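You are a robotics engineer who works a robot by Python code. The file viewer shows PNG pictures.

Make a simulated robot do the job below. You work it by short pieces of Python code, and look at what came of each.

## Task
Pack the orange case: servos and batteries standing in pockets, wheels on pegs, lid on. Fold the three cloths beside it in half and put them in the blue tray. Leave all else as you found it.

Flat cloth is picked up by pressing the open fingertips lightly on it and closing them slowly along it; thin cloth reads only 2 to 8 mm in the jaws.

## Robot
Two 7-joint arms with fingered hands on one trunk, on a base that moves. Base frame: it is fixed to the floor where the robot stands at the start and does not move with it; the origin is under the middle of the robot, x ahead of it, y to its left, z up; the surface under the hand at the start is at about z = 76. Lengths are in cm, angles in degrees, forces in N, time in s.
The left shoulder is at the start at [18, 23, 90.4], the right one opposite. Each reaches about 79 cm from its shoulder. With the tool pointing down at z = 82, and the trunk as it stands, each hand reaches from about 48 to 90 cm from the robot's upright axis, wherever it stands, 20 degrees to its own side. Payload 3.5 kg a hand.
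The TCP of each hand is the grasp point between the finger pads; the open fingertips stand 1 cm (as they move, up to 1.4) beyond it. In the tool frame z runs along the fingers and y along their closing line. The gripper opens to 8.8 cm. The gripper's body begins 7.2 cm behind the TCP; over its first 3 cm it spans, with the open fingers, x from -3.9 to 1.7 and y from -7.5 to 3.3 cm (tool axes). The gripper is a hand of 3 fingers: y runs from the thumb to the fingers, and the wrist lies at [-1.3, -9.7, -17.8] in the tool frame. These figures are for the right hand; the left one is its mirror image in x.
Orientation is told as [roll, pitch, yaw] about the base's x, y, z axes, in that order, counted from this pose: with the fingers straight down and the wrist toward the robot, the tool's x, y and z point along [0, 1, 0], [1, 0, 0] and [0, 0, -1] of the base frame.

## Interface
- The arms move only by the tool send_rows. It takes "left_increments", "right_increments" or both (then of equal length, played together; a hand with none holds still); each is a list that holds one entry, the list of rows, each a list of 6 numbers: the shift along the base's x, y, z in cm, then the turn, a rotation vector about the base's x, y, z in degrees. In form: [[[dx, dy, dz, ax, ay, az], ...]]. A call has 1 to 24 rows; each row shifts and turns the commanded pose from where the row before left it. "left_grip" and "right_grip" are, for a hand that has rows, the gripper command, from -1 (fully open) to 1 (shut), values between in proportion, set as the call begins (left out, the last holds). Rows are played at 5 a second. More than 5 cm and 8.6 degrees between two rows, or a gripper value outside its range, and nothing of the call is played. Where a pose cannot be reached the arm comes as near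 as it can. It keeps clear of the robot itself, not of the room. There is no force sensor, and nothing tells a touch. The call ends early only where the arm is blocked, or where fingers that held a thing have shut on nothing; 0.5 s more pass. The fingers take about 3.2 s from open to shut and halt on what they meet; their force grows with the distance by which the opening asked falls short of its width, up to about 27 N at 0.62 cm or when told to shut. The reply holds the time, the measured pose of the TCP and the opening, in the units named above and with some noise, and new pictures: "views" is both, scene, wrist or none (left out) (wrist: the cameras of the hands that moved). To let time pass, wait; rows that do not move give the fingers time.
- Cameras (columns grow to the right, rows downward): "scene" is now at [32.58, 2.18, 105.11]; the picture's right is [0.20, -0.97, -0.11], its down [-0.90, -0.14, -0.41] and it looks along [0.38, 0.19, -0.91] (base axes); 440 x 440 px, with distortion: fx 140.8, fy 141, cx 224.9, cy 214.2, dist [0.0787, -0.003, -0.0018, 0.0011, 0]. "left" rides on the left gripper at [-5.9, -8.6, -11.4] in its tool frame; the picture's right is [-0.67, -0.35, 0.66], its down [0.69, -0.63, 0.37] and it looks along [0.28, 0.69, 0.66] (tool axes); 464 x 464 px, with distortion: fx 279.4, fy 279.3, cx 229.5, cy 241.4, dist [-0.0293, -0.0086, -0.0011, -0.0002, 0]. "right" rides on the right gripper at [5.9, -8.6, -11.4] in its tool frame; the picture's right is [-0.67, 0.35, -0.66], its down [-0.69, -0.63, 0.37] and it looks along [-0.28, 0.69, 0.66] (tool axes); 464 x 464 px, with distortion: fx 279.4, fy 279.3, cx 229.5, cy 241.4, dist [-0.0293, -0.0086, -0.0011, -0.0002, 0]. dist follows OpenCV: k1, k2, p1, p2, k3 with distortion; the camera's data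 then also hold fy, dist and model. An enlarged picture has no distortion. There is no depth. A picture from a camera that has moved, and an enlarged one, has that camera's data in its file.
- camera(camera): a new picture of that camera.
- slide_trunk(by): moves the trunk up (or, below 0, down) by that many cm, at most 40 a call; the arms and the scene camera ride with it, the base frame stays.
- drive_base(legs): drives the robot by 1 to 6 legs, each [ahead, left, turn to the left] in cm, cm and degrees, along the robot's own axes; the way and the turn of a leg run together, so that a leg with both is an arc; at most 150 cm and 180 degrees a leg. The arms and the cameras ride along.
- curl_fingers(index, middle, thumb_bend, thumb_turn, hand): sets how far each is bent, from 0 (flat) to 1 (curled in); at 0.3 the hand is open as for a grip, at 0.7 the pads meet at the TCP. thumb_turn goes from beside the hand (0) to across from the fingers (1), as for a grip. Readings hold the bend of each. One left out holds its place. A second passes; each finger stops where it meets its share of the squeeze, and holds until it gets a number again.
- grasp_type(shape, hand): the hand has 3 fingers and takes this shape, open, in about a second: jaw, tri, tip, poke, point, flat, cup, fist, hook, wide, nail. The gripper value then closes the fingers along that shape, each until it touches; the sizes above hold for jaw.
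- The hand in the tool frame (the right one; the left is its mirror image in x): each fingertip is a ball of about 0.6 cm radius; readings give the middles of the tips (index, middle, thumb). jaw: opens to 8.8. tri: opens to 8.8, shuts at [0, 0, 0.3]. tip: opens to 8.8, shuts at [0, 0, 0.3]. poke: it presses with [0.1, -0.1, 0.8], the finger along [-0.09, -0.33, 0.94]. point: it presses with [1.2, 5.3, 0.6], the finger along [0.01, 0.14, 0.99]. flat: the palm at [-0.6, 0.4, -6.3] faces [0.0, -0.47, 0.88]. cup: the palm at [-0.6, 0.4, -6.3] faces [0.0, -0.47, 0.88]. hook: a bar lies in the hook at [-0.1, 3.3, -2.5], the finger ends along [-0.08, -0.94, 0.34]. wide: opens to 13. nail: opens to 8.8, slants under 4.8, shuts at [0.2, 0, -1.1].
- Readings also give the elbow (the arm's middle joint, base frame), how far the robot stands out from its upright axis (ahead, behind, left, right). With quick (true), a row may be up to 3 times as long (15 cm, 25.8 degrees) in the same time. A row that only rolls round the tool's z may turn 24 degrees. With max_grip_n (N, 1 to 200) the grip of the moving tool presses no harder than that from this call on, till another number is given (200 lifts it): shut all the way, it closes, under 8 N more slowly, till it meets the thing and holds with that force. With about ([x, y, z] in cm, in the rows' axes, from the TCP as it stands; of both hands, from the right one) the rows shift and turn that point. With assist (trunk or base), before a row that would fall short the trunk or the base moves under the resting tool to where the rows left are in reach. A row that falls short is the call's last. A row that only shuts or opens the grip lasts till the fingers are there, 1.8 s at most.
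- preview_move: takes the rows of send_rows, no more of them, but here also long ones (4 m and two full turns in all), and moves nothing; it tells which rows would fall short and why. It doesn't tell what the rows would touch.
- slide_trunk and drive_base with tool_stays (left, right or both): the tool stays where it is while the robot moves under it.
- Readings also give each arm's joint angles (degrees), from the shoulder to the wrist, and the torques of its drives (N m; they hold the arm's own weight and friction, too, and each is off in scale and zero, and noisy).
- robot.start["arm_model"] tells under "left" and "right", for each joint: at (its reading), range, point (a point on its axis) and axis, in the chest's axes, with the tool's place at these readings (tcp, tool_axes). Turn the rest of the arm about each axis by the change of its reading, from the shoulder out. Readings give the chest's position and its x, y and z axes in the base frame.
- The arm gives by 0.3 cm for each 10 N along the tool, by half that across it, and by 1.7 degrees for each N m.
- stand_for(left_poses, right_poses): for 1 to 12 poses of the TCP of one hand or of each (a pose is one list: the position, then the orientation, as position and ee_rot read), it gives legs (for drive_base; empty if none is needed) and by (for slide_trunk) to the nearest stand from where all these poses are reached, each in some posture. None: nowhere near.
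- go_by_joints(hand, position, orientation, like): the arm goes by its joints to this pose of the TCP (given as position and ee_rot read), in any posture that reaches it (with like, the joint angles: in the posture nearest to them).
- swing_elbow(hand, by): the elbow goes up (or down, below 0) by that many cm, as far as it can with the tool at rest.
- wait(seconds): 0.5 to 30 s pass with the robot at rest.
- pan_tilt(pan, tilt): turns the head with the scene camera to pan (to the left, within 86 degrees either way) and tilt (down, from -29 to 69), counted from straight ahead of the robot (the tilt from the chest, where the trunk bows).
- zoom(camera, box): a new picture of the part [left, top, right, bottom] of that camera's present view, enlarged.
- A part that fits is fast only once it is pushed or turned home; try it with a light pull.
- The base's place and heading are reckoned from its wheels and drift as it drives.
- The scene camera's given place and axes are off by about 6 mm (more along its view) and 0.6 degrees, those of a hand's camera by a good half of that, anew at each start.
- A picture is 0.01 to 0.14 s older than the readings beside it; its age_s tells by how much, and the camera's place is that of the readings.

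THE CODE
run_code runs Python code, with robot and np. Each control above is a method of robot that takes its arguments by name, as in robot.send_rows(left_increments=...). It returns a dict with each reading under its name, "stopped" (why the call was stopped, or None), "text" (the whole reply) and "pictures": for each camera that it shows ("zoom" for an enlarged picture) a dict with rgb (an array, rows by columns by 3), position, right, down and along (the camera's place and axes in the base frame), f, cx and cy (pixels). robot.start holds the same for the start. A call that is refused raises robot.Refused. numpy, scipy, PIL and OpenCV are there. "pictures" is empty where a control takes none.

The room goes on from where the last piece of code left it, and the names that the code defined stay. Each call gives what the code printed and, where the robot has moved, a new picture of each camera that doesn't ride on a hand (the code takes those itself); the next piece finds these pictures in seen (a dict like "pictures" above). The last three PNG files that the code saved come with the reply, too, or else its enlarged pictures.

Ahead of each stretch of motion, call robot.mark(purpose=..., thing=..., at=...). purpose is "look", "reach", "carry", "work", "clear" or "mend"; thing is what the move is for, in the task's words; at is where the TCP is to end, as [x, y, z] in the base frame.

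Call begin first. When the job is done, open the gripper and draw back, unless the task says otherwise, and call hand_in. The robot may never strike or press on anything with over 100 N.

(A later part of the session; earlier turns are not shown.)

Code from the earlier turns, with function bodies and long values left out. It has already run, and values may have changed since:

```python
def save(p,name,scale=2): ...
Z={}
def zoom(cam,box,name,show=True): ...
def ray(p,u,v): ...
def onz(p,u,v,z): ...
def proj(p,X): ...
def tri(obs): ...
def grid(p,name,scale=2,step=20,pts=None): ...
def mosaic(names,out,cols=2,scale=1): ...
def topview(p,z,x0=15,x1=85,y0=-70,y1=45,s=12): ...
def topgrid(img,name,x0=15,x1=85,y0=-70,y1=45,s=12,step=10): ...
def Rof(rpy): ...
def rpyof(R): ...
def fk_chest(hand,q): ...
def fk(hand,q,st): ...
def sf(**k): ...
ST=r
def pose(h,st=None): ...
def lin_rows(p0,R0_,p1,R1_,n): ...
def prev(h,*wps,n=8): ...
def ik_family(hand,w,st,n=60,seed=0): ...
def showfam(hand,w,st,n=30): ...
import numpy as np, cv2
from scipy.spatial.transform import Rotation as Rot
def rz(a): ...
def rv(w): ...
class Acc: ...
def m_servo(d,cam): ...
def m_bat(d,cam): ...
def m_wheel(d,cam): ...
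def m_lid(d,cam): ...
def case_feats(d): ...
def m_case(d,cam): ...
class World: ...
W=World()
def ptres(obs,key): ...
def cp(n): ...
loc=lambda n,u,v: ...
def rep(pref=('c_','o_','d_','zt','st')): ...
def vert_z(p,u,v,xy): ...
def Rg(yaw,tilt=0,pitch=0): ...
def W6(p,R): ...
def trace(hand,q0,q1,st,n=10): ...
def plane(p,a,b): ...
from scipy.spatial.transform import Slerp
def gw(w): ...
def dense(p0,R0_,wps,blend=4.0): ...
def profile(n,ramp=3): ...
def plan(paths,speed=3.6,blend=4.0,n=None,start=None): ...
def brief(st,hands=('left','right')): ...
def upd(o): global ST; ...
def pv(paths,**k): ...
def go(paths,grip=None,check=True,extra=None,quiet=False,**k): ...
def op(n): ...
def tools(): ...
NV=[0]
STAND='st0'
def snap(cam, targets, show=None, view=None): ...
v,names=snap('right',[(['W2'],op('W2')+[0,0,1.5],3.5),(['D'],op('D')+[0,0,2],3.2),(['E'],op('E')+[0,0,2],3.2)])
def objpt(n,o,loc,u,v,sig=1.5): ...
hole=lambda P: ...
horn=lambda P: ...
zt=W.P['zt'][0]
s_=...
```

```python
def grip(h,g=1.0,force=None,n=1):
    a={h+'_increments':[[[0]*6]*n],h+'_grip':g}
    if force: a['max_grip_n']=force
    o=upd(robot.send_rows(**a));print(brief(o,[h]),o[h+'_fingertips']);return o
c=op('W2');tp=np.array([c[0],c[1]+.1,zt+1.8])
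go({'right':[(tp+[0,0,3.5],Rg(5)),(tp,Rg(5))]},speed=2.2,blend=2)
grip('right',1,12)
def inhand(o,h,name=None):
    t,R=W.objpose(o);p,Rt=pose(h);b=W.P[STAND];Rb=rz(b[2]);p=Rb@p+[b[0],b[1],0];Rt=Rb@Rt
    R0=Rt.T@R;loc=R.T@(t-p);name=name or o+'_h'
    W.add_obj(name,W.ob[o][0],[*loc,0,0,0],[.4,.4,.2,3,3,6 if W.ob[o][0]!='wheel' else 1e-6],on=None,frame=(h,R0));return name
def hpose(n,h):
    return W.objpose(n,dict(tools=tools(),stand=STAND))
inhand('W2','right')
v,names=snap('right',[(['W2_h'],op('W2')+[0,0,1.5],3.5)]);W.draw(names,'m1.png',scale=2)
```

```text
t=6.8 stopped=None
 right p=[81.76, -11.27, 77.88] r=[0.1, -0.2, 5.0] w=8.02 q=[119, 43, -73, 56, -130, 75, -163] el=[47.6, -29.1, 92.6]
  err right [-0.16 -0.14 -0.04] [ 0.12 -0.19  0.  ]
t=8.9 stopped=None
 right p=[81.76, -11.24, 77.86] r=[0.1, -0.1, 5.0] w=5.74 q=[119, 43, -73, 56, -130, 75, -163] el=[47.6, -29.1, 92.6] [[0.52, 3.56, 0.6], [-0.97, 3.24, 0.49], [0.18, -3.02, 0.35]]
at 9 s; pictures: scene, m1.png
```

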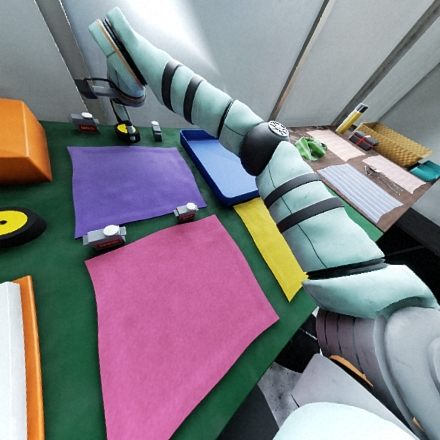

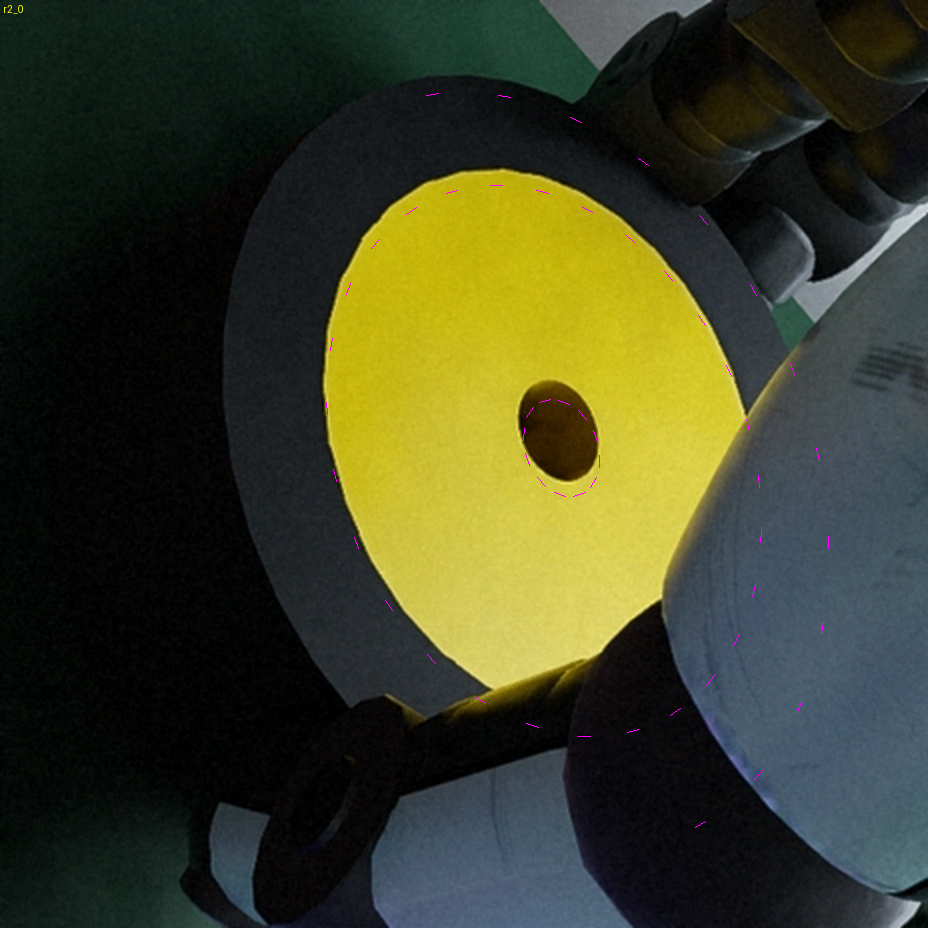

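```python
def fit(names,free,wins=(.3,.15,.08),objs=None):
    for win in wins:
        W.measure(names,win,objs);o=W.solve(free=free,keys=[k for k in W.meas if k[0] in names and (objs is None or k[1] in objs)],iters=3)
    return o
print(fit(names,['o_W2_h']),W.P['o_W2_h'],W.sd['o_W2_h'],hpose('W2_h','right')[0],op('W2'))
p,R=pose('right');d=op('D');RD=Rg(-1.3,-30)
paths={'right':[(p+[0,0,6],R),([72,-15,88],Rg(5)),([55,-16,88],Rg(5))],
       'left':[([62,17,95],Rg(0,-12)),([79,2,88],RD),([d[0]-.6,d[1]+.4,zt+7.6],RD)]}
print(pv(paths,blend=6))
# spacing of the two hands along the way
rows=plan(paths,blend=6);pl,pr=pose('left')[0],pose('right')[0]
for a,b in zip(rows['left'],rows['right']):
    pl=pl+a[:3];pr=pr+b[:3];print(pl.round(0),pr.round(0))
```

```text
(36, 0.22) [ 0.26  0.11 -1.75 -0.02  0.18  0.  ] [0.07 0.03 0.06 0.39 0.46 0.  ] [ 82.02 -11.13  76.11] [ 81.92 -11.23  76.12]
(16, 'every row is in reach')
[50. 22. 99.] [ 82. -11.  79.]
[52. 21. 98.] [ 82. -11.  80.]
[54. 20. 97.] [ 82. -11.  82.]
[57. 19. 96.] [ 81. -12.  84.]
[60. 17. 95.] [ 79. -12.  85.]
[63. 16. 94.] [ 76. -13.  86.]
[66. 14. 93.] [ 74. -14.  87.]
[68. 12. 92.] [ 72. -15.  88.]
[71.  9. 91.] [ 69. -15.  88.]
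[73.  7. 90.] [ 67. -15.  88.]
[76.  5. 89.] [ 64. -15.  88.]
[78.  3. 88.] [ 62. -16.  88.]
[80.  1. 87.] [ 59. -16.  88.]
[82. -1. 85.] [ 57. -16.  88.]
[83. -2. 84.] [ 56. -16.  88.]
[83. -2. 84.] [ 55. -16.  88.]
at 9 s; pictures: scene
```

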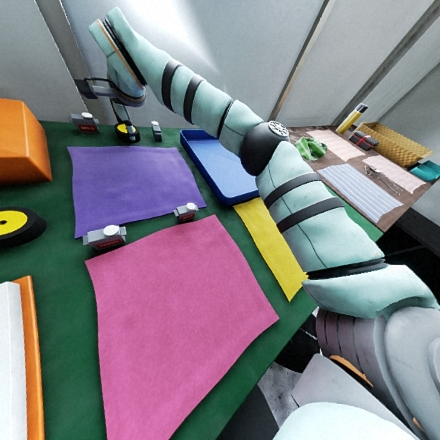

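```python
robot.mark(purpose='reach',thing='far servo (left hand), while the right hand carries the wheel',at=[84.0,-2.8,79.2])
go(paths,grip={'left':gw(4.4)},blend=6)
v,names=snap('left',[(['D'],op('D')+[0,0,2],3.2),(['E'],op('E')+[0,0,2],3.2)])
save(Z[v],'m2.png');W.draw(names,'m1.png');print(ST['left_fingertips'],ST['right_fingertips'])
```

```text
t=13.3 stopped=None
 right p=[55.0, -15.93, 87.96] r=[-0.2, 0.3, 5.0] w=5.64 q=[131, 82, -70, 128, -128, 102, -140] el=[36.2, -44.9, 100.7]
 left p=[83.66, -2.57, 83.65] r=[-29.7, 0.1, -1.4] w=4.37 q=[119, 22, -42, 30, 85, -70, 57] el=[48.0, 19.1, 91.5]
  err right [ 0.    0.07 -0.04] [-0.23  0.28  0.  ]
  err left [ 0.27 -0.18 -0.07] [ 0.3   0.09 -0.1 ]
[[-0.5, 2.8, 0.33], [0.91, 2.7, 0.26], [0.0, -2.75, 0.23]] [[0.56, 3.51, 0.46], [-0.84, 3.21, 0.46], [0.02, -3.06, 0.32]]
at 13 s; pictures: scene, m2.png, m1.png
```

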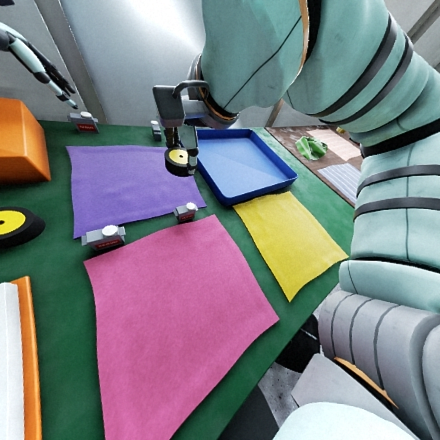

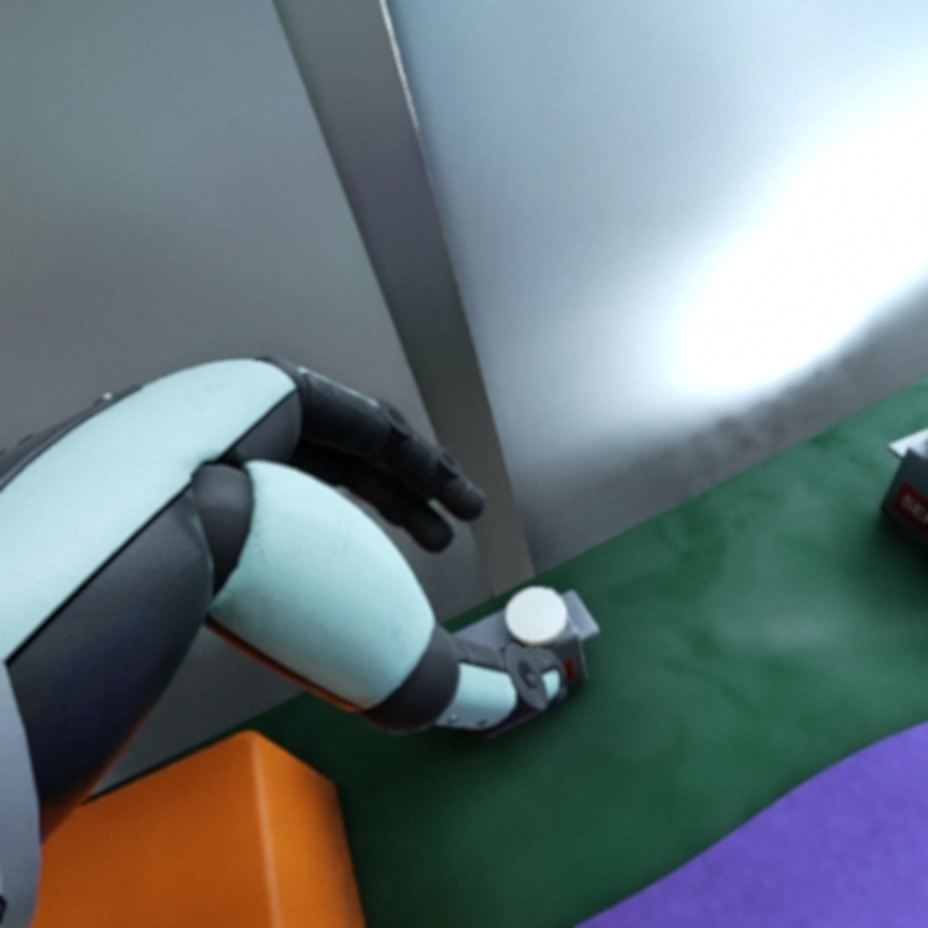

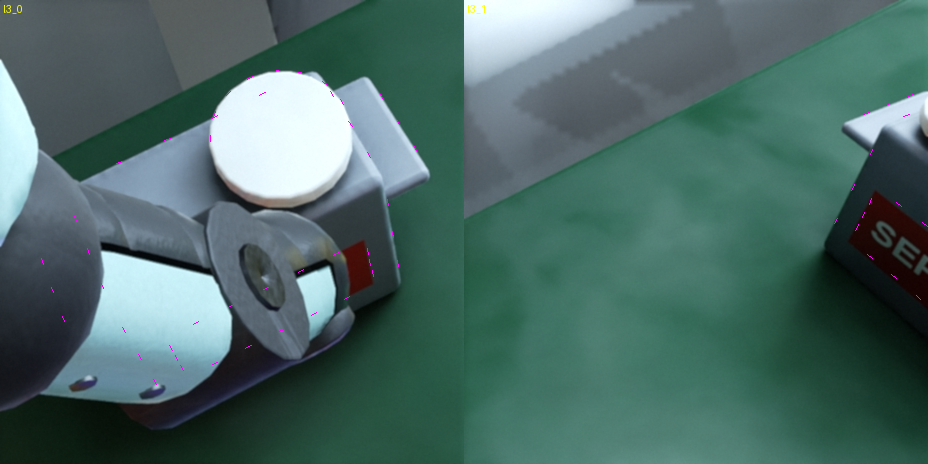

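```python
print(fit(names,['o_D','o_E','c_left','v_'+v],wins=(.12,.08)))
print(W.solve(iters=2));rep(('c_','zt'));print(op('D'),op('E'));zt=W.P['zt'][0]
def grasp_tcp(h,c,R,hgt):
    m=np.array([0.1 if h=='left' else -0.1,0,.28]);return np.array([c[0],c[1],zt+hgt])-R@m
RD=Rg(W.P['o_D'][5]+90,-30);tp=grasp_tcp('left',op('D'),RD,2.8)
p,R=pose('left')
go({'left':[(tp+[0,0,2.5],RD),(tp,RD)]},speed=1.6,blend=1.5)
```

```text
(36, 0.19)
(1524, 0.16)
c_scene [ 0.35  0.07  0.47  0.1  -0.21  0.54] [0.05 0.1  0.07 0.05 0.06 0.06]
c_left [-0.19  0.14  0.42 -0.13 -0.02 -0.1 ] [0.09 0.08 0.07 0.07 0.07 0.07]
c_right [ 0.14  0.25  0.04 -0.01  0.36  0.11] [0.08 0.09 0.07 0.08 0.08 0.07]
zt [76.07] [0.11]
[84.   -2.82 76.07] [ 81.39 -18.87  76.07]
t=14.8 stopped=None
 left p=[83.95, -2.82, 79.21] r=[-30.3, 0.0, -1.4] w=4.37 q=[114, 22, -43, 32, 82, -65, 55] el=[48.1, 19.4, 88.8]
  err left [-0.05 -0.06  0.04] [-0.3   0.01 -0.01]
at 15 s; pictures: scene
```

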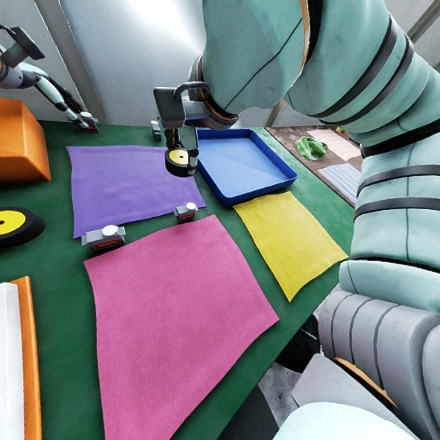

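```python
v0,n0=snap('left',[(['D'],op('D')+[0,0,2],3.2)])
print(fit(n0,['o_D','v_'+v0],wins=(.12,.08)),op('D'))
grip('left',1,12)
inhand('D','left')
v,names=snap('left',[(['D_h'],op('D')+[0,0,2],3.2)])
v2,n2=snap('scene',[(['D_h'],op('D')+[0,0,2],3.2)])
print(fit(names+n2,['o_D_h']),W.P['o_D_h'],W.sd['o_D_h'],hpose('D_h','left')[0])
W.draw(n0+names+n2,'m1.png')
```

```text
(27, 0.3) [84.   -2.8  76.07]
t=16.8 stopped=None
 left p=[83.92, -2.85, 79.19] r=[-30.3, 0.0, -1.4] w=1.56 q=[114, 22, -43, 32, 82, -65, 56] el=[48.1, 19.4, 88.8] [[-0.49, 1.17, 0.39], [0.87, 1.43, 0.34], [0.06, -1.4, 0.2]]
(52, 0.31) [-0.    0.02 -3.1   2.9  -0.42 -1.8 ] [0.02 0.02 0.01 0.44 0.31 0.59] [83.94 -2.85 76.09]
at 17 s; pictures: scene, m1.png
```

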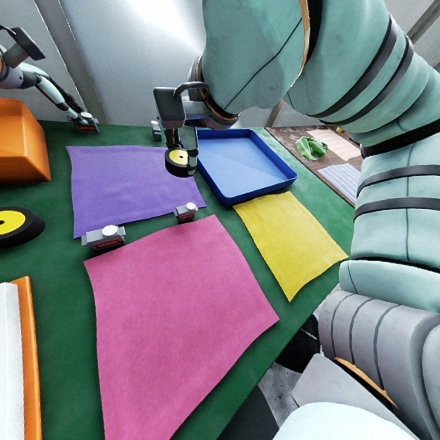

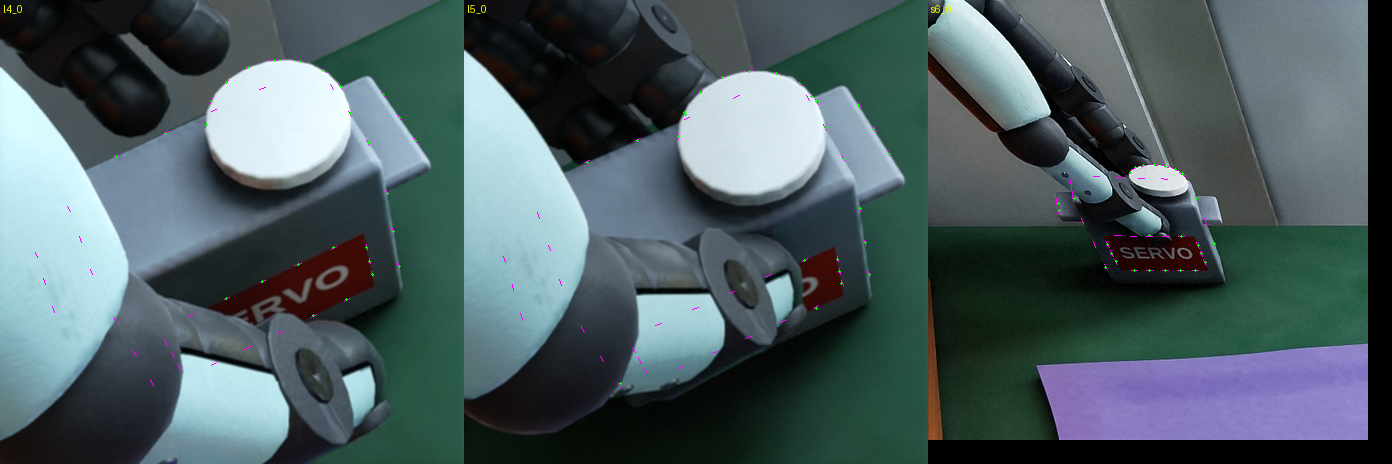

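```python
p,R=pose('left')
robot.mark(purpose='carry',thing='servo',at=[33.4,15.5,80.2])
paths={'left':[(p+[-.7,.3,4.5],R),([77,1,89],R),([53,19,90],Rg(-45,-30))]}
print(pv(paths,blend=5));go(paths,blend=5);print(ST['left_fingertips'])
def caseP(x,y,z=0):
    t,R=W.objpose('case');return t+R@[x,y,z]
SP,BP,GP=case_feats(W.P['d_case']);print([caseP(*q) for q in SP+BP+GP])
for w in ([W6([23.95,14,79],Rg(0))],[W6([23.95,14,79],Rg(0,-20))],[W6([23.95,14,79],Rg(0,-20)),W6([23.95,14,87],Rg(0,-20))],[W6([49.7,-15,79],Rg(0)),W6([60.4,26.4,79],Rg(32))],[W6([75.5,18.2,83.5],Rg(0))],[W6([37.8,20.8,84],Rg(4)),W6([37.8,20.8,92],Rg(4))]):
    print(np.round(w),sf(left_poses=w).replace('\n',' '))
```

```text
(15, 'every row is in reach')
t=20.8 stopped=None
 left p=[52.71, 19.24, 89.94] r=[-29.8, -0.2, -45.0] w=1.54 q=[78, 80, -12, 108, 148, -98, 48] el=[34.2, 48.8, 88.1]
  err left [-0.29  0.24 -0.06] [-0.   -0.28  0.  ]
[[-0.49, 1.17, 0.39], [0.87, 1.43, 0.34], [0.06, -1.4, 0.2]]
[array([32.5 , 30.4 , 78.48]), array([32.87, 25.43, 78.48]), array([33.24, 20.46, 78.48]), array([33.62, 15.48, 78.48]), array([33.99, 10.51, 78.48]), array([41.37, 16.06, 78.48]), array([41.75, 11.09, 78.48]), array([40.74, 29.88, 78.48]), array([41.31, 22.31, 78.48])]
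[[24. 14. 79.  0.  0.  0.]] legs: [] by: 30.0
[[ 24.  14.  79. -20.   0.   0.]] legs: [] by: 30.0
[[ 24.  14.  79. -20.   0.   0.]
 [ 24.  14.  87. -20.   0.   0.]] legs: [] by: 30.0
[[ 50. -15.  79.   0.   0.   0.]
 [ 60.  26.  79.   0.   0.  32.]] legs: [] by: 0.0
[[76. 18. 84.  0.  0.  0.]] legs: [[7.5, 0.0, 0.0]] by: 10.0
[[38. 21. 84.  0.  0.  4.]
 [38. 21. 92.  0.  0.  4.]] legs: [[-7.5, 0.0, 0.0]] by: 0.0
at 21 s; pictures: scene
```

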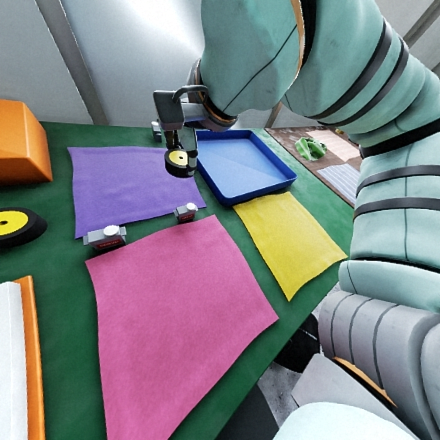

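```python
Lp=[W6([23.95,14,79],Rg(0)),W6([49.7,-15,79],Rg(0)),W6([60.4,26.4,79],Rg(32)),W6([34,15.5,80],Rg(-86,-30)),W6([32.5,30.4,80],Rg(-86)),W6([41.7,11,80],Rg(-86)),W6([40.7,30,80],Rg(0)),W6([56.4,9.5,78],Rg(0))]
print(sf(left_poses=Lp,right_poses=[W6([41.3,22.3,80.3],Rg(10))]))
print(sf(left_poses=Lp))
print(sf(left_poses=Lp[1:]))
print(sf(left_poses=Lp[:1]+Lp[2:]))
print(sf(right_poses=[W6([41.3,22.3,80.3],Rg(10))]))
print(sf(right_poses=[W6([23.95,14,79],Rg(0))]))
print(robot.slide_trunk.__doc__)
for h in(105,110,115,120):
    U={'chest axes':np.eye(3),'chest position':[0,0,h]}
    print(h,[ (lambda s:int(s[0][0][3]) if s else None)(ik_family('left',w,U,8)) for w in Lp],(lambda s:int(s[0][0][3]) if s else None)(ik_family('right',W6([41.3,22.3,80.3],Rg(10)),U,8)))
```

```text
legs: None
by: None
legs: [[-7.5, 0.0, 0.0], [0.0, 0.0, -60.0]]
by: 30.0
legs: []
by: 10.0
legs: [[0.0, 7.5, 0.0]]
by: 20.0
legs: []
by: 10.0
legs: [[-15.0, 0.0, 0.0]]
by: 0.0
None
105 [None, 70, 86, 107, 122, 112, 134, 93] 72
110 [None, 66, 82, 103, 119, 108, 130, 89] 68
115 [None, 59, 77, 97, 114, 103, 125, 84] 62
120 [137, 49, 69, 90, 107, 97, 118, 76] 53
at 21 s; pictures: scene
```

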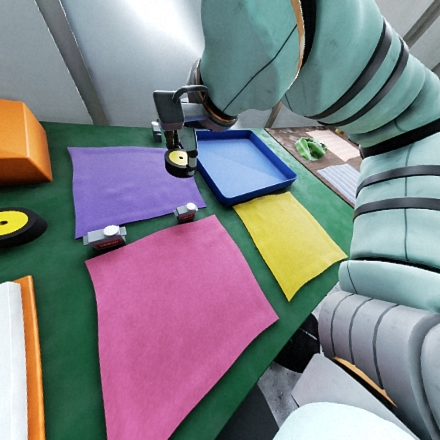

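```python
o=upd(robot.slide_trunk(by=28,tool_stays='both'));print(o['text'])
```

```text
time: 25.5
left_position: [52.6, 19.22, 89.79]
left_ee_rot: [-30.1, -0.1, -45.0]
left_grip_width: 1.58
left_shape: jaw
left_bend: [0.64, 0.64, 0.62, 1.0]
left_fingertips: [[-0.47, 1.27, 0.34], [0.93, 1.3, 0.15], [0.06, -1.4, 0.2]]
left_joint angles: [41.7, 37.7, -24.4, 67.0, 115.0, -86.4, -0.2]
left_joint torques: [14.11, 6.54, 4.51, 3.88, 0.53, 0.22, 0.07]
left_elbow: [24.3, 38.7, 104.4]
right_position: [54.93, -15.89, 87.86]
right_ee_rot: [-0.3, 0.3, 5.0]
right_grip_width: 5.66
right_shape: jaw
right_bend: [0.42, 0.47, 0.46, 1.0]
right_fingertips: [[0.4, 3.5, 0.51], [-0.84, 3.21, 0.46], [-0.01, -3.09, 0.34]]
right_joint angles: [72.3, 50.0, -88.9, 94.3, -157.3, 59.8, -117.5]
right_joint torques: [13.24, 4.93, 6.42, 0.37, -0.35, -0.08, -0.03]
right_elbow: [30.4, -39.3, 117.2]
trunk travel left (down, up): [-29.3, 16.2]
robot x, y, heading: [-0.37, 0.04, -0.0]
stands out: [61.0, 23.0, 46.0, 47.0]
chest position: [-0.45, 0.02, 122.74]
chest axes: [[0.9972, 0.0, -0.0747], [0.0, 1.0, -0.0002], [0.0747, 0.0002, 0.9972]]
head pan, tilt: [-35.0, 30.0]
at 26 s; pictures: scene
```

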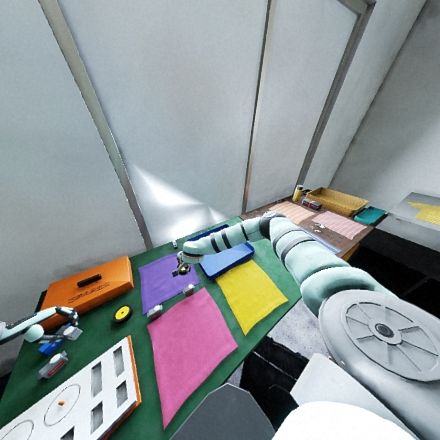

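```python
robot.mark(purpose='look',thing='orange case',at=ST['left_position'])
o=upd(robot.pan_tilt(pan=25,tilt=58));S2=o['pictures']['scene'];print(S2['position'],S2['along'])
v,names=snap('scene',[(['case'],op('case'),10),(['bat2'],op('bat2')+[0,0,2],4),(['B','C'],(op('B')+op('C'))/2+[0,0,2],8),(['W1'],op('W1'),4),(['D_h'],hpose('D_h','left')[0]+[0,0,2],4),(['W2_h'],hpose('W2_h','right')[0],4)])
W.draw(names,'m1.png');save(Z[v],'m2.png')
for w in ([([24,14,87],Rg(0)),([24,14,79],Rg(0))],[([49.7,-15,79],Rg(0))],[([60.4,26.4,79],Rg(32))],[([34,15.5,80],Rg(-86,-30))],[([32.5,30.4,80],Rg(-86))],[([56.4,9.5,78],Rg(0))]): print(w[-1][0],pv({'left':w}))
print(pv({'right':[([41.3,22.3,80.3],Rg(5))]}))
```

```text
[  9.51   3.08 141.27] [ 0.42  0.22 -0.88]
[24, 14, 79] (14, "left hand would fall short: row 10 (row 10: the arm would meet the robot's body; short by 1.1 cm and 2.0 degrees; another posture of the arm reaches the last pose; with assist the robot looks for a place from which the rows are in reach)")
[49.7, -15, 79] (13, 'left hand would fall short: row 11, 12, 13 (row 11: the arm would meet the other arm; short by 1.9 cm and 3.0 degrees; another posture of the arm reaches the last pose; with assist the robot looks for a place from which the rows are in reach)')
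[60.4, 26.4, 79] (16, 'every row is in reach')
[34, 15.5, 80] (9, 'every row is in reach')
[32.5, 30.4, 80] (11, 'every row is in reach')
[56.4, 9.5, 78] (11, 'every row is in reach')
(15, "right hand would fall short: row 13, 14, 15 (row 13: the arm would meet the robot's body; short by 0.5 cm and 0.0 degrees; the last pose is in reach with the trunk moved by -5.0 cm; with assist the robot looks for a place from which the rows are in reach)")
at 27 s; pictures: scene, m1.png, m2.png
```

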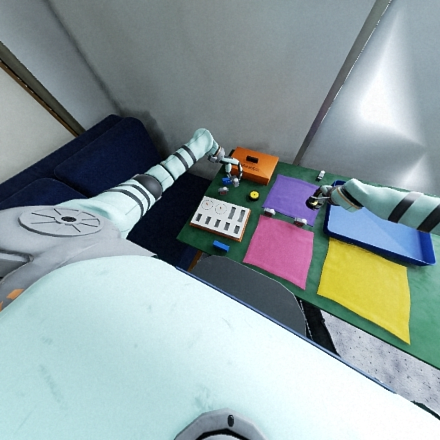

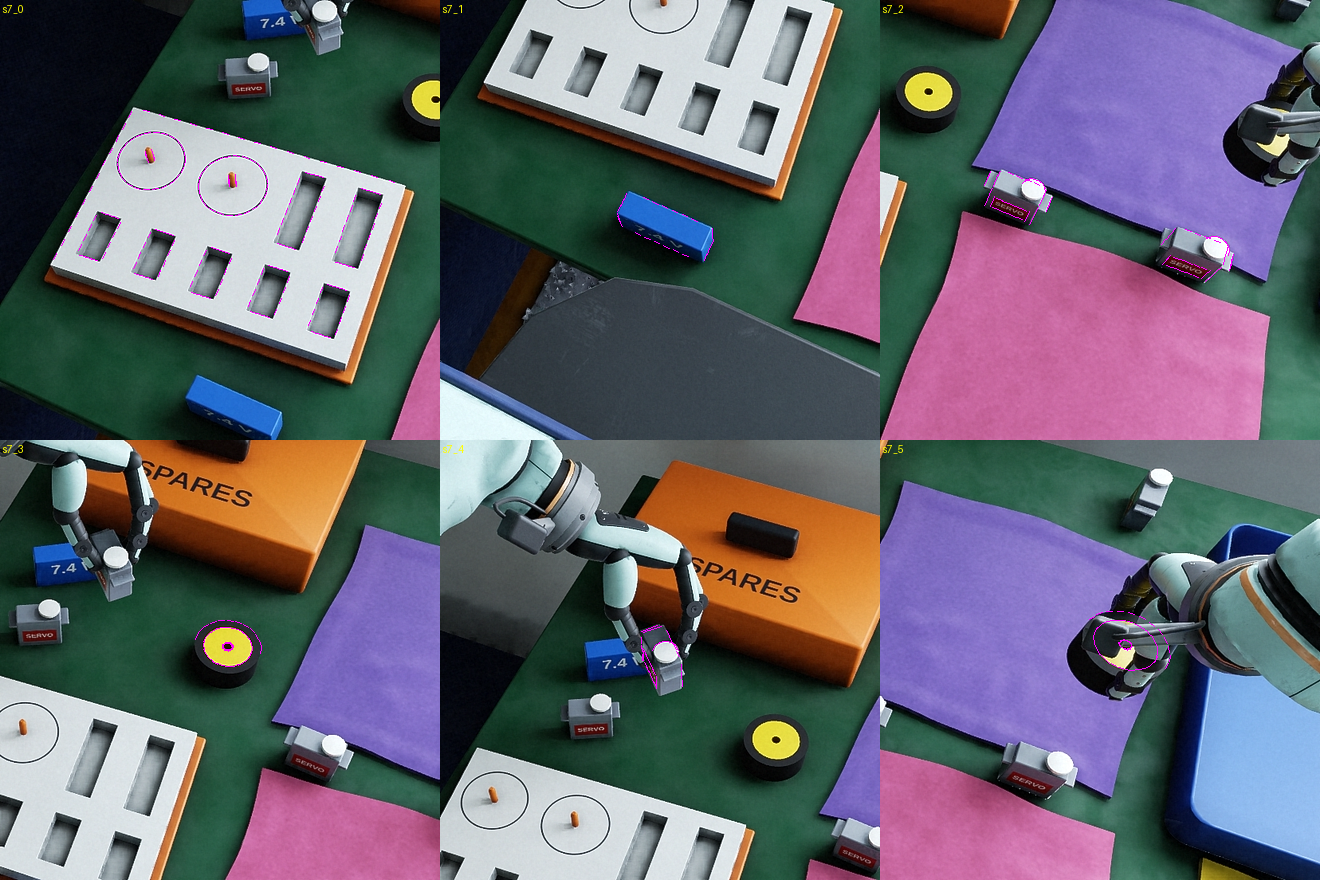

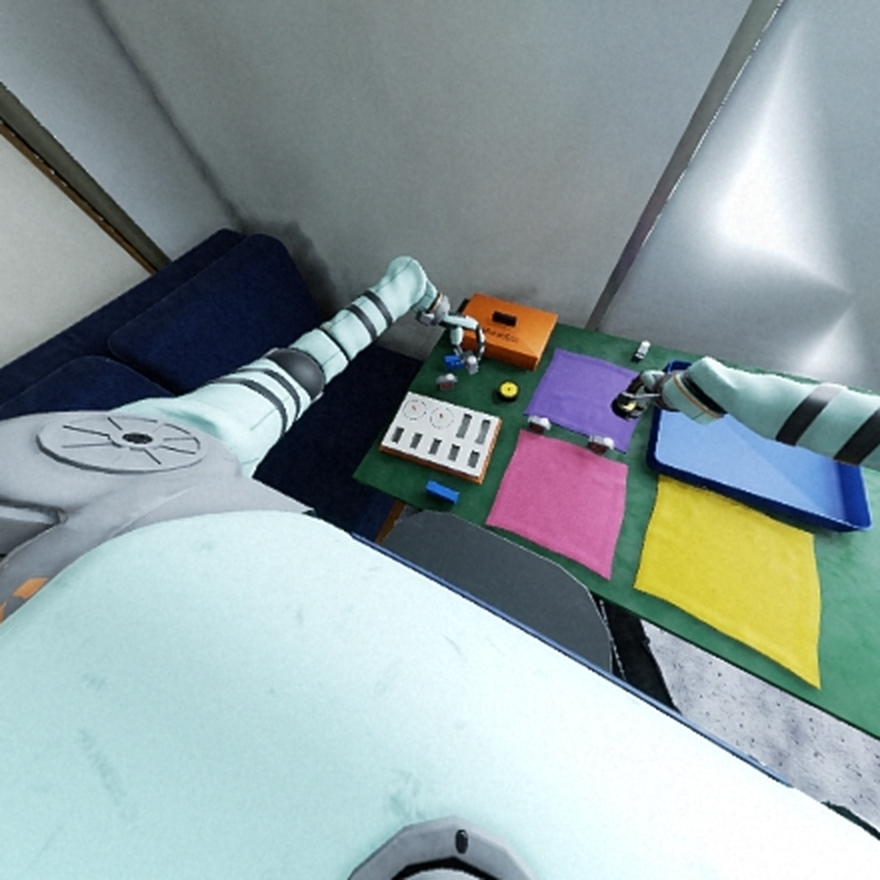

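```python
W.im[names[5]]['objs']=[];nD=names[4]
print(fit(names[:4],['v_'+v],wins=(.3,.15,.1)),W.P['v_'+v])
for k in [k for k in W.meas if k[1].endswith('_h')]: W.meas.pop(k)
print(W.solve(iters=3));rep(('c_','zt','o_','d_'))
vl,nl=snap('left',[(['D_h'],hpose('D_h','left')[0]+[0,0,2],3.2)])
vr,nr=snap('right',[(['W2_h'],hpose('W2_h','right')[0]+[0,0,1.5],3.5)])
W.draw(nl+nr+[nD],'m1.png');save(Z[vl],'m2.png')
```

```text
(348, 0.22) [ 0.    0.    0.04 -0.01  0.01  0.01]
(1863, 0.18)
c_scene [ 0.36  0.13  0.52  0.1  -0.22  0.56] [0.04 0.09 0.07 0.04 0.04 0.06]
c_left [-0.16  0.17  0.45 -0.12 -0.02 -0.07] [0.08 0.07 0.07 0.07 0.07 0.07]
c_right [ 0.1   0.3   0.08 -0.01  0.36  0.13] [0.07 0.08 0.07 0.07 0.07 0.07]
zt [76.01] [0.09]
d_servo [3.98 2.01 3.56 1.   0.93 4.12 3.06 1.54 1.46 5.36 2.91 1.8 ] [0.01 0.01 0.02 0.   0.   0.02]
d_bat [7.   1.99 3.5 ] [0.01 0.01 0.02]
d_wheel [2.89 2.39 2.11 0.37] [0.01 0.02 0.   0.  ]
d_lid [17.38 26.15  5.62  1.5   6.92  2.54] [0.05 0.03 0.03 0.05 0.02 0.02]
d_case [16.59 25.28 -4.59  4.99  4.21  2.19  3.2   7.21  2.2  -5.   -9.99  3.6   8.85  1.24  2.93  0.29  2.2 ] [0.02 0.03 0.01 0.01 0.01 0.01]
o_case [37.8  20.82  2.38  0.    0.    4.28] [0.07 0.06 0.02 0.   0.   0.05]
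o_A [ 52.48  26.09   0.     0.     0.   -62.88] [0.07 0.06 0.   0.   0.   0.29]
o_B [ 49.24  -0.65   0.     0.     0.   -94.03] [0.07 0.05 0.   0.   0.   0.23]
o_C [ 49.66 -14.98   0.     0.     0.   -91.62] [0.07 0.05 0.   0.   0.   0.19]
o_D [ 84.01  -2.83   0.     0.     0.   -91.34] [0.08 0.07 0.   0.   0.   0.21]
o_E [ 81.39 -18.9    0.     0.     0.    -5.79] [0.08 0.07 0.   0.   0.   0.33]
o_bat1 [ 60.36  26.36   0.     0.     0.   -58.39] [0.07 0.06 0.   0.   0.   0.27]
o_bat2 [ 23.91  13.96   0.     0.     0.   -90.1 ] [0.06 0.05 0.   0.   0.   0.14]
o_W1 [56.37  9.48  0.    0.    0.    0.  ] [0.07 0.05 0.   0.   0.   0.  ]
o_W2 [ 81.94 -11.28   0.     0.     0.     0.  ] [0.08 0.07 0.   0.   0.   0.  ]
o_lid [75.52 18.17  0.    0.    0.   -1.09] [0.08 0.06 0.   0.   0.   0.13]
o_W2_h [ 0.16  0.01 -1.74  0.    0.    0.  ] [0.4 0.4 0.2 3.  3.  0. ]
o_D_h [-0.05  0.08 -3.12  0.    0.    0.  ] [0.4 0.4 0.2 3.  3.  6. ]
at 27 s; pictures: m1.png, m2.png
```

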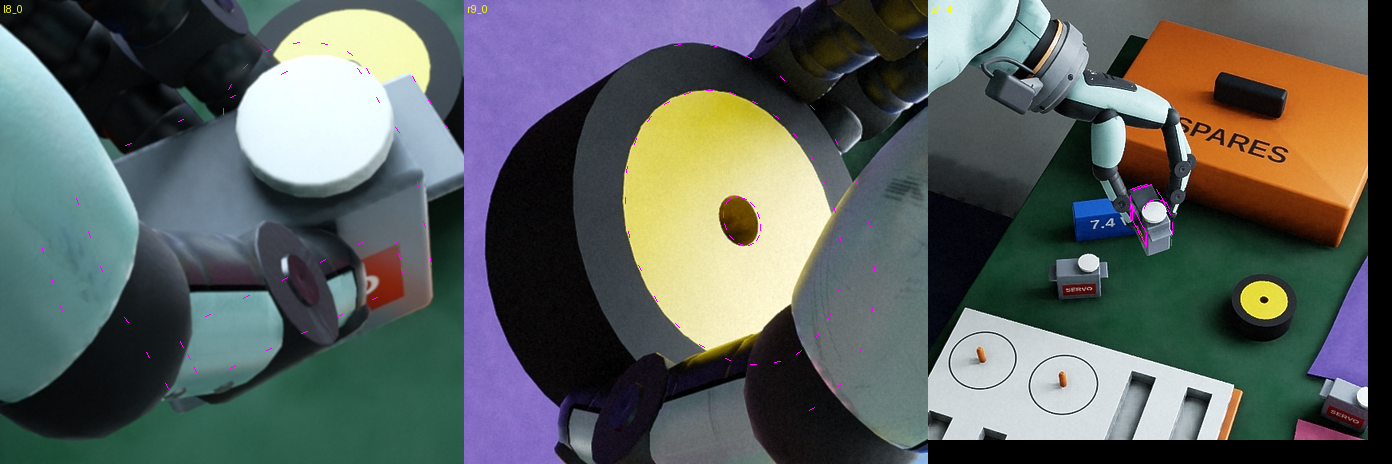

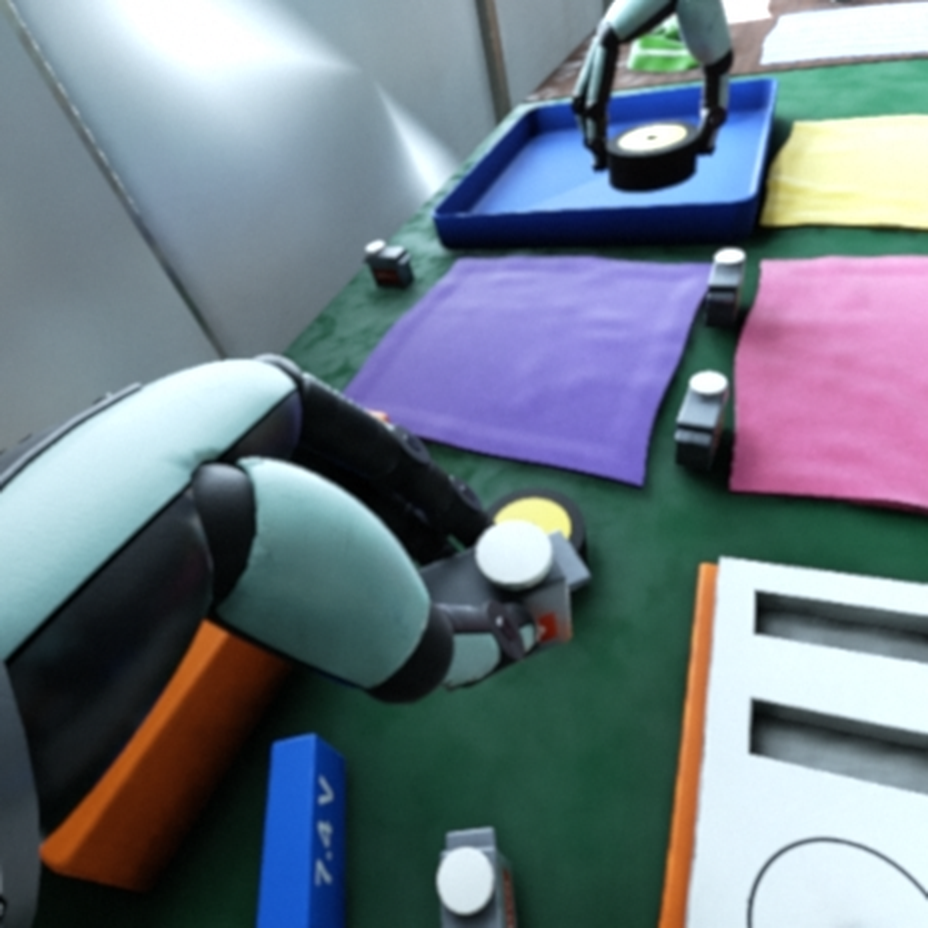

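```python
print(fit(nl+[nD],['o_D_h']),W.P['o_D_h'],W.sd['o_D_h'])
zt=W.P['zt'][0]
def tool_for(n,h,pos,yaw):
    # tool pose (base frame) that puts held object n upright with its origin at pos (world)
    v=W.P['o_'+n];R0=W.ob[n][2][1];Ro=R0@rv([v[3],v[4],0])@rz(v[5]);to=R0@v[:3]
    Rt=rz(yaw)@Ro.T;pt=np.array(pos)-Rt@to;b=W.P[STAND];Rb=rz(b[2]);return Rb.T@(pt-[b[0],b[1],0]),Rb.T@Rt
def cyaw(): return W.P['o_case'][5]
def pock(k):
    SP,BP,GP=case_feats(W.P['d_case']);return dict(zip(['p1','p2','p3','p4','p5','b1','b2','g1','g2'],SP+BP+GP))[k]
def incase(n,h,k):
    t,R=hpose(n,h);ct,cR=W.objpose('case');l=cR.T@(t-ct)-[*pock(k),0];Rr=cR.T@R;z=Rr[:,2]
    yaw=(np.degrees(np.arctan2(Rr[1,0],Rr[0,0]))+90)%180-90
    return f'offset {l} tilt(x,y) {np.degrees(z[:2])} yaw {yaw:.2f}'
tp,Rt=tool_for('D_h','left',caseP(*pock('p4'),1.0),cyaw()-180)
print(tp,rpyof(Rt))
robot.mark(purpose='carry',thing='servo',at=list(map(float,tp-[0,0,2.5])))
go({'left':[(tp+[3,.5,4.5],Rt),(tp,Rt)]},speed=3.2,blend=3)
def look_insert(n,h,k,hs=3.6,reuse=()):
    X=hpose(n,h)[0]
    v1,n1=snap(h,[([n,'case'],X+[0,0,1.2],hs),(['case'],X+[0,0,-1],9)])
    v2,n2=snap('scene',[([n,'case'],X+[0,0,1],4),(['case'],op('case'),10)])
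    return v1,v2,n1+n2
v1,v2,names=look_insert('D_h','left','p4');W.draw(names,'m1.png',cols=2);print(incase('D_h','left','p4'))
```

```text
(50, 0.23) [-0.13  0.03 -3.15  2.33  2.11 -0.75] [0.02 0.02 0.02 0.42 0.37 0.62]
[33.59 15.4  82.53] [-32.41   2.33 -85.04]
t=30.8 stopped=None
 left p=[33.7, 15.35, 82.67] r=[-32.5, 2.6, -84.7] w=1.61 q=[29, 38, -37, 88, 123, -103, -10] el=[18.6, 39.8, 100.3]
  err left [ 0.11 -0.05  0.14] [0.26 0.11 0.34]
offset [ 0.1  -0.04  1.14] tilt(x,y) [ 0.09 -0.27] yaw 0.34
at 31 s; pictures: scene, m1.png
```

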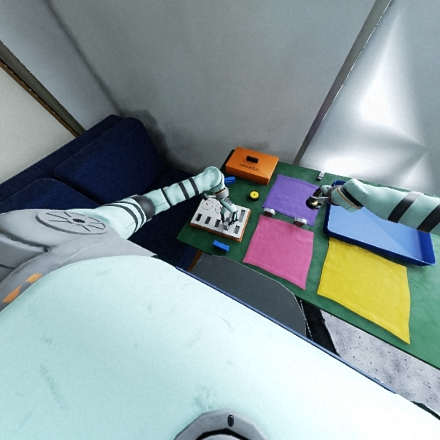

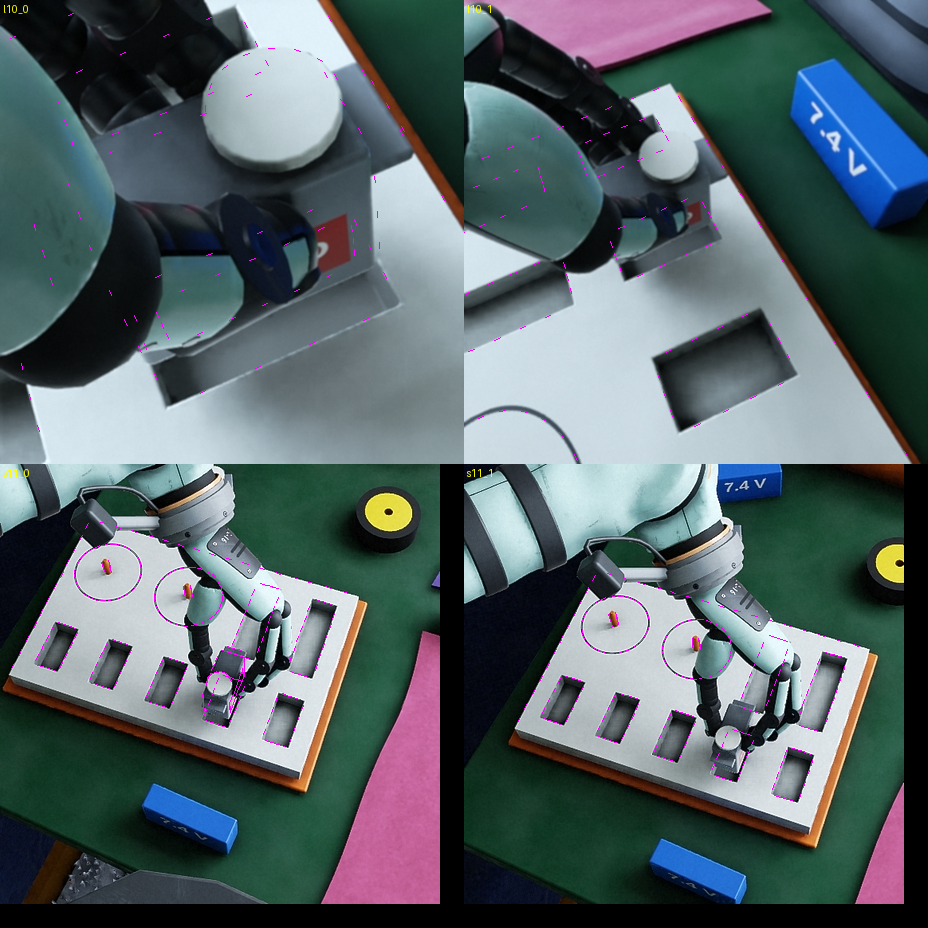

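```python
src=open('wm.py').read()
a=src.index('def m_servo');b=src.index('def m_bat')
src=src[:a]+'''def m_servo(d,cam):
    L,W,H,hx,hr,hz,ll,lh,lz,fl,fz,fw,ft,ht=d;A=Acc()
    for g in(1,-1): A.rect([0,g*(W/2+.01),lz],[ll/2,0,0],[0,0,lh/2],'red',g*(cam[1]-g*W/2)>0.12*np.linalg.norm(cam),n=(8,5))
    A.circ([hx,0,hz],hr,'any',24,half=1,cam=cam)
    A.circ([hx,0,hz-ht],hr,'lum',24,half=-1,cam=cam,w=.6)
    A.box([0,0,H/2],[L/2,W/2,H/2],.12,cam,'any',n=(8,5,7),w=.7)
    A.box([0,0,fz],[fl/2,fw/2,ft/2],.08,cam,'any',n=(2,4,1),w=.6,skip=(0,2))
    return A.out()
def inbox(X,c,h,m=.06): return (np.abs(X-c)<np.array(h)-m).all(-1)
def inside(kind,d,X):
    if kind=='servo':
        L,W,H,hx,hr,hz,ll,lh,lz,fl,fz,fw,ft,ht=d
        return inbox(X,[0,0,H/2],[L/2,W/2,H/2],.09)|inbox(X,[0,0,fz],[fl/2,fw/2,ft/2+.03])|((np.hypot(X[...,0]-hx,X[...,1])<hr-.04)&(X[...,2]<hz-.03)&(X[...,2]>hz-ht+.03))
    if kind=='bat': return inbox(X,[0,0,d[2]/2],np.array(d[:3])/2,.09)
    if kind=='wheel': return (np.hypot(X[...,0],X[...,1])<d[0]-.05)&(X[...,2]>0)&(X[...,2]<d[1]-.05)
    if kind=='lid': return inbox(X,[0,0,d[2]/2],np.array(d[:3])/2,.15)|inbox(X,[0,0,d[2]+d[5]/2],np.array(d[3:6])/2,.2)
    if kind=='case':
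        S,B,G=case_feats(d);r=inbox(X,[0,0,-1],[d[0]/2,d[1]/2,1],.03)
        for x,y in S: r&=~inbox(X,[x,y,0],[d[4]/2,d[5]/2,1.6],-.05)
        for x,y in B: r&=~inbox(X,[x,y,0],[d[7]/2,d[8]/2,1.6],-.05)
        return r
'''+src[b:]
src=src.replace("'red':(1,-1,0),","'any':(1,1,1),'red':(1,-1,0),")
src=src.replace("                    else: G=(F[hs:-3*hs]-F[3*hs:-hs])","                    elif f[i]=='any': G=np.linalg.norm(C[hs:-3*hs]-C[3*hs:-hs],axis=1)/1.3\n                    else: G=(F[hs:-3*hs]-F[3*hs:-hs])")
src=src.replace("        return uv,tt,n,v&(z>2)","""        Xw=X@R.T+t;dr=ct-Xw;dr/=np.linalg.norm(dr,axis=1)[:,None];Q=Xw[:,None]+np.r_[np.arange(.1,3,.08),np.arange(3,12,.25)][None,:,None]*dr[:,None];v=v.copy()
        for o2 in set(im['objs'])|set(im.get('occ',())):
            t2,R2=s.objpose(o2,im,P);k2=s.ob[o2][0];v&=~inside(k2,P['d_'+k2],(Q-t2)@R2).any(1)
        if im.get('mask') is not None:
            ij=np.clip(uv.round().astype(int),0,len(im['mask'])-1);v&=im['mask'][ij[:,1],ij[:,0]]
        return uv,tt,n,v&(z>2)""")
src=src.replace("A.circ([0,0,H],R,'tyre',24,half=1,cam=cam,w=.4);return A.out()","A.circ([0,0,H],R,'any',24,half=1,cam=cam,w=.4);A.circ([0,0,0],R,'dark',24,half=-1,cam=cam,w=.4);return A.out()")
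open('wm.py','w').write(src)
old=W;exec(src);W=World();W.__dict__.update(old.__dict__)
ds=W.P['d_servo'];W.par('d_servo',[*ds[:10],2.8,1.8,.25,.25],.3)
W.meas={k:m for k,m in W.meas.items() if W.ob[k[1]][0] not in('servo','wheel')}
MASK={'thin':[(0,490),(130,385),(250,352),(290,356),(400,415),(440,465),(497,515),(470,547),(420,570),(432,597),(500,595),(537,608),(542,650),(490,682),(440,694),(400,705),(300,662),(210,625),(45,840),(40,930),(0,930)]}
def setmask(n,poly,dil=5):
    im=W.im[n];full=Z[im['view']];M=np.zeros((464,464),np.uint8);P=np.array(poly,float)/2
    if im['cam']=='right': P[:,0]=2*229.5-P[:,0]
    cv2.fillPoly(M,[P.round().astype(np.int32)],1);M=cv2.dilate(M,np.ones((dil,dil),np.uint8))
    p=im['p'];N=p['rgb'].shape[0];u,v=np.meshgrid(np.arange(N),np.arange(N))
    D=((u-p['cx'])/p['f'])[...,None]*full['right']+((v-p['cy'])/p['f'])[...,None]*full['down']+full['along']
    uv=np.clip(proj(full,D.reshape(-1,3)*10+full['position']).round().astype(int),0,463)
    im['mask']=(M[uv[:,1],uv[:,0]]==0).reshape(N,N)
static=[n for n in W.im if W.im[n]['objs'] and not any(o.endswith('_h') for o in W.im[n]['objs']) and n not in names]
W.im['l3_0']['objs']=[];W.im['l4_0']['objs']=[]
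for win in(.15,.1,.07):
    W.measure(static,win);print(W.solve(iters=2))
rep(('c_','zt','d_'))
for n in names[:2]: setmask(n,MASK['thin'])
print(fit(names,['o_D_h','v_'+v1,'v_'+v2],wins=(.2,.12,.07)),W.P['o_D_h'],W.sd['o_D_h'],W.P['v_'+v1],W.P['v_'+v2])
print(incase('D_h','left','p4'))
W.draw([names[0]],'m1.png',scale=2);W.draw([names[2]],'m2.png',scale=3);W.draw(['r1_1','s_B','l_A'],'m3.png')
```

```text
(2652, 0.19)
(2641, 0.2)
(2636, 0.19)
c_scene [ 0.36  0.12  0.51  0.1  -0.21  0.54] [0.05 0.09 0.07 0.04 0.05 0.06]
c_left [-0.15  0.17  0.46 -0.11 -0.03 -0.08] [0.09 0.08 0.07 0.07 0.07 0.07]
c_right [ 0.09  0.27  0.06 -0.03  0.37  0.11] [0.08 0.09 0.06 0.07 0.07 0.07]
zt [76.04] [0.1]
d_servo [3.96 2.   3.57 1.   0.94 4.11 3.07 1.54 1.46 5.37 2.81 1.8  0.28 0.25] [0.01 0.01 0.01 0.   0.   0.01]
d_bat [6.99 1.99 3.49] [0.01 0.01 0.01]
d_wheel [2.89 2.39 2.1  0.37] [0.01 0.01 0.   0.  ]
d_lid [17.36 26.14  5.61  1.49  6.92  2.53] [0.05 0.03 0.02 0.05 0.02 0.02]
d_case [16.58 25.26 -4.59  4.99  4.21  2.19  3.19  7.21  2.2  -4.99 -9.98  3.6   8.84  1.24  2.93  0.29  2.2 ] [0.02 0.03 0.01 0.01 0.01 0.01]
(483, 0.24) [-0.12  0.14 -3.14  2.95  1.9  -3.25] [0.02 0.02 0.02 0.31 0.26 0.54] [ 0.   -0.   -0.02 -0.   -0.01 -0.03] [-0.    0.    0.03 -0.01  0.   -0.04]
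offset [ 0.11 -0.15  1.13] tilt(x,y) [0.29 0.35] yaw -2.16
at 31 s; pictures: m1.png, m2.png, m3.png
```

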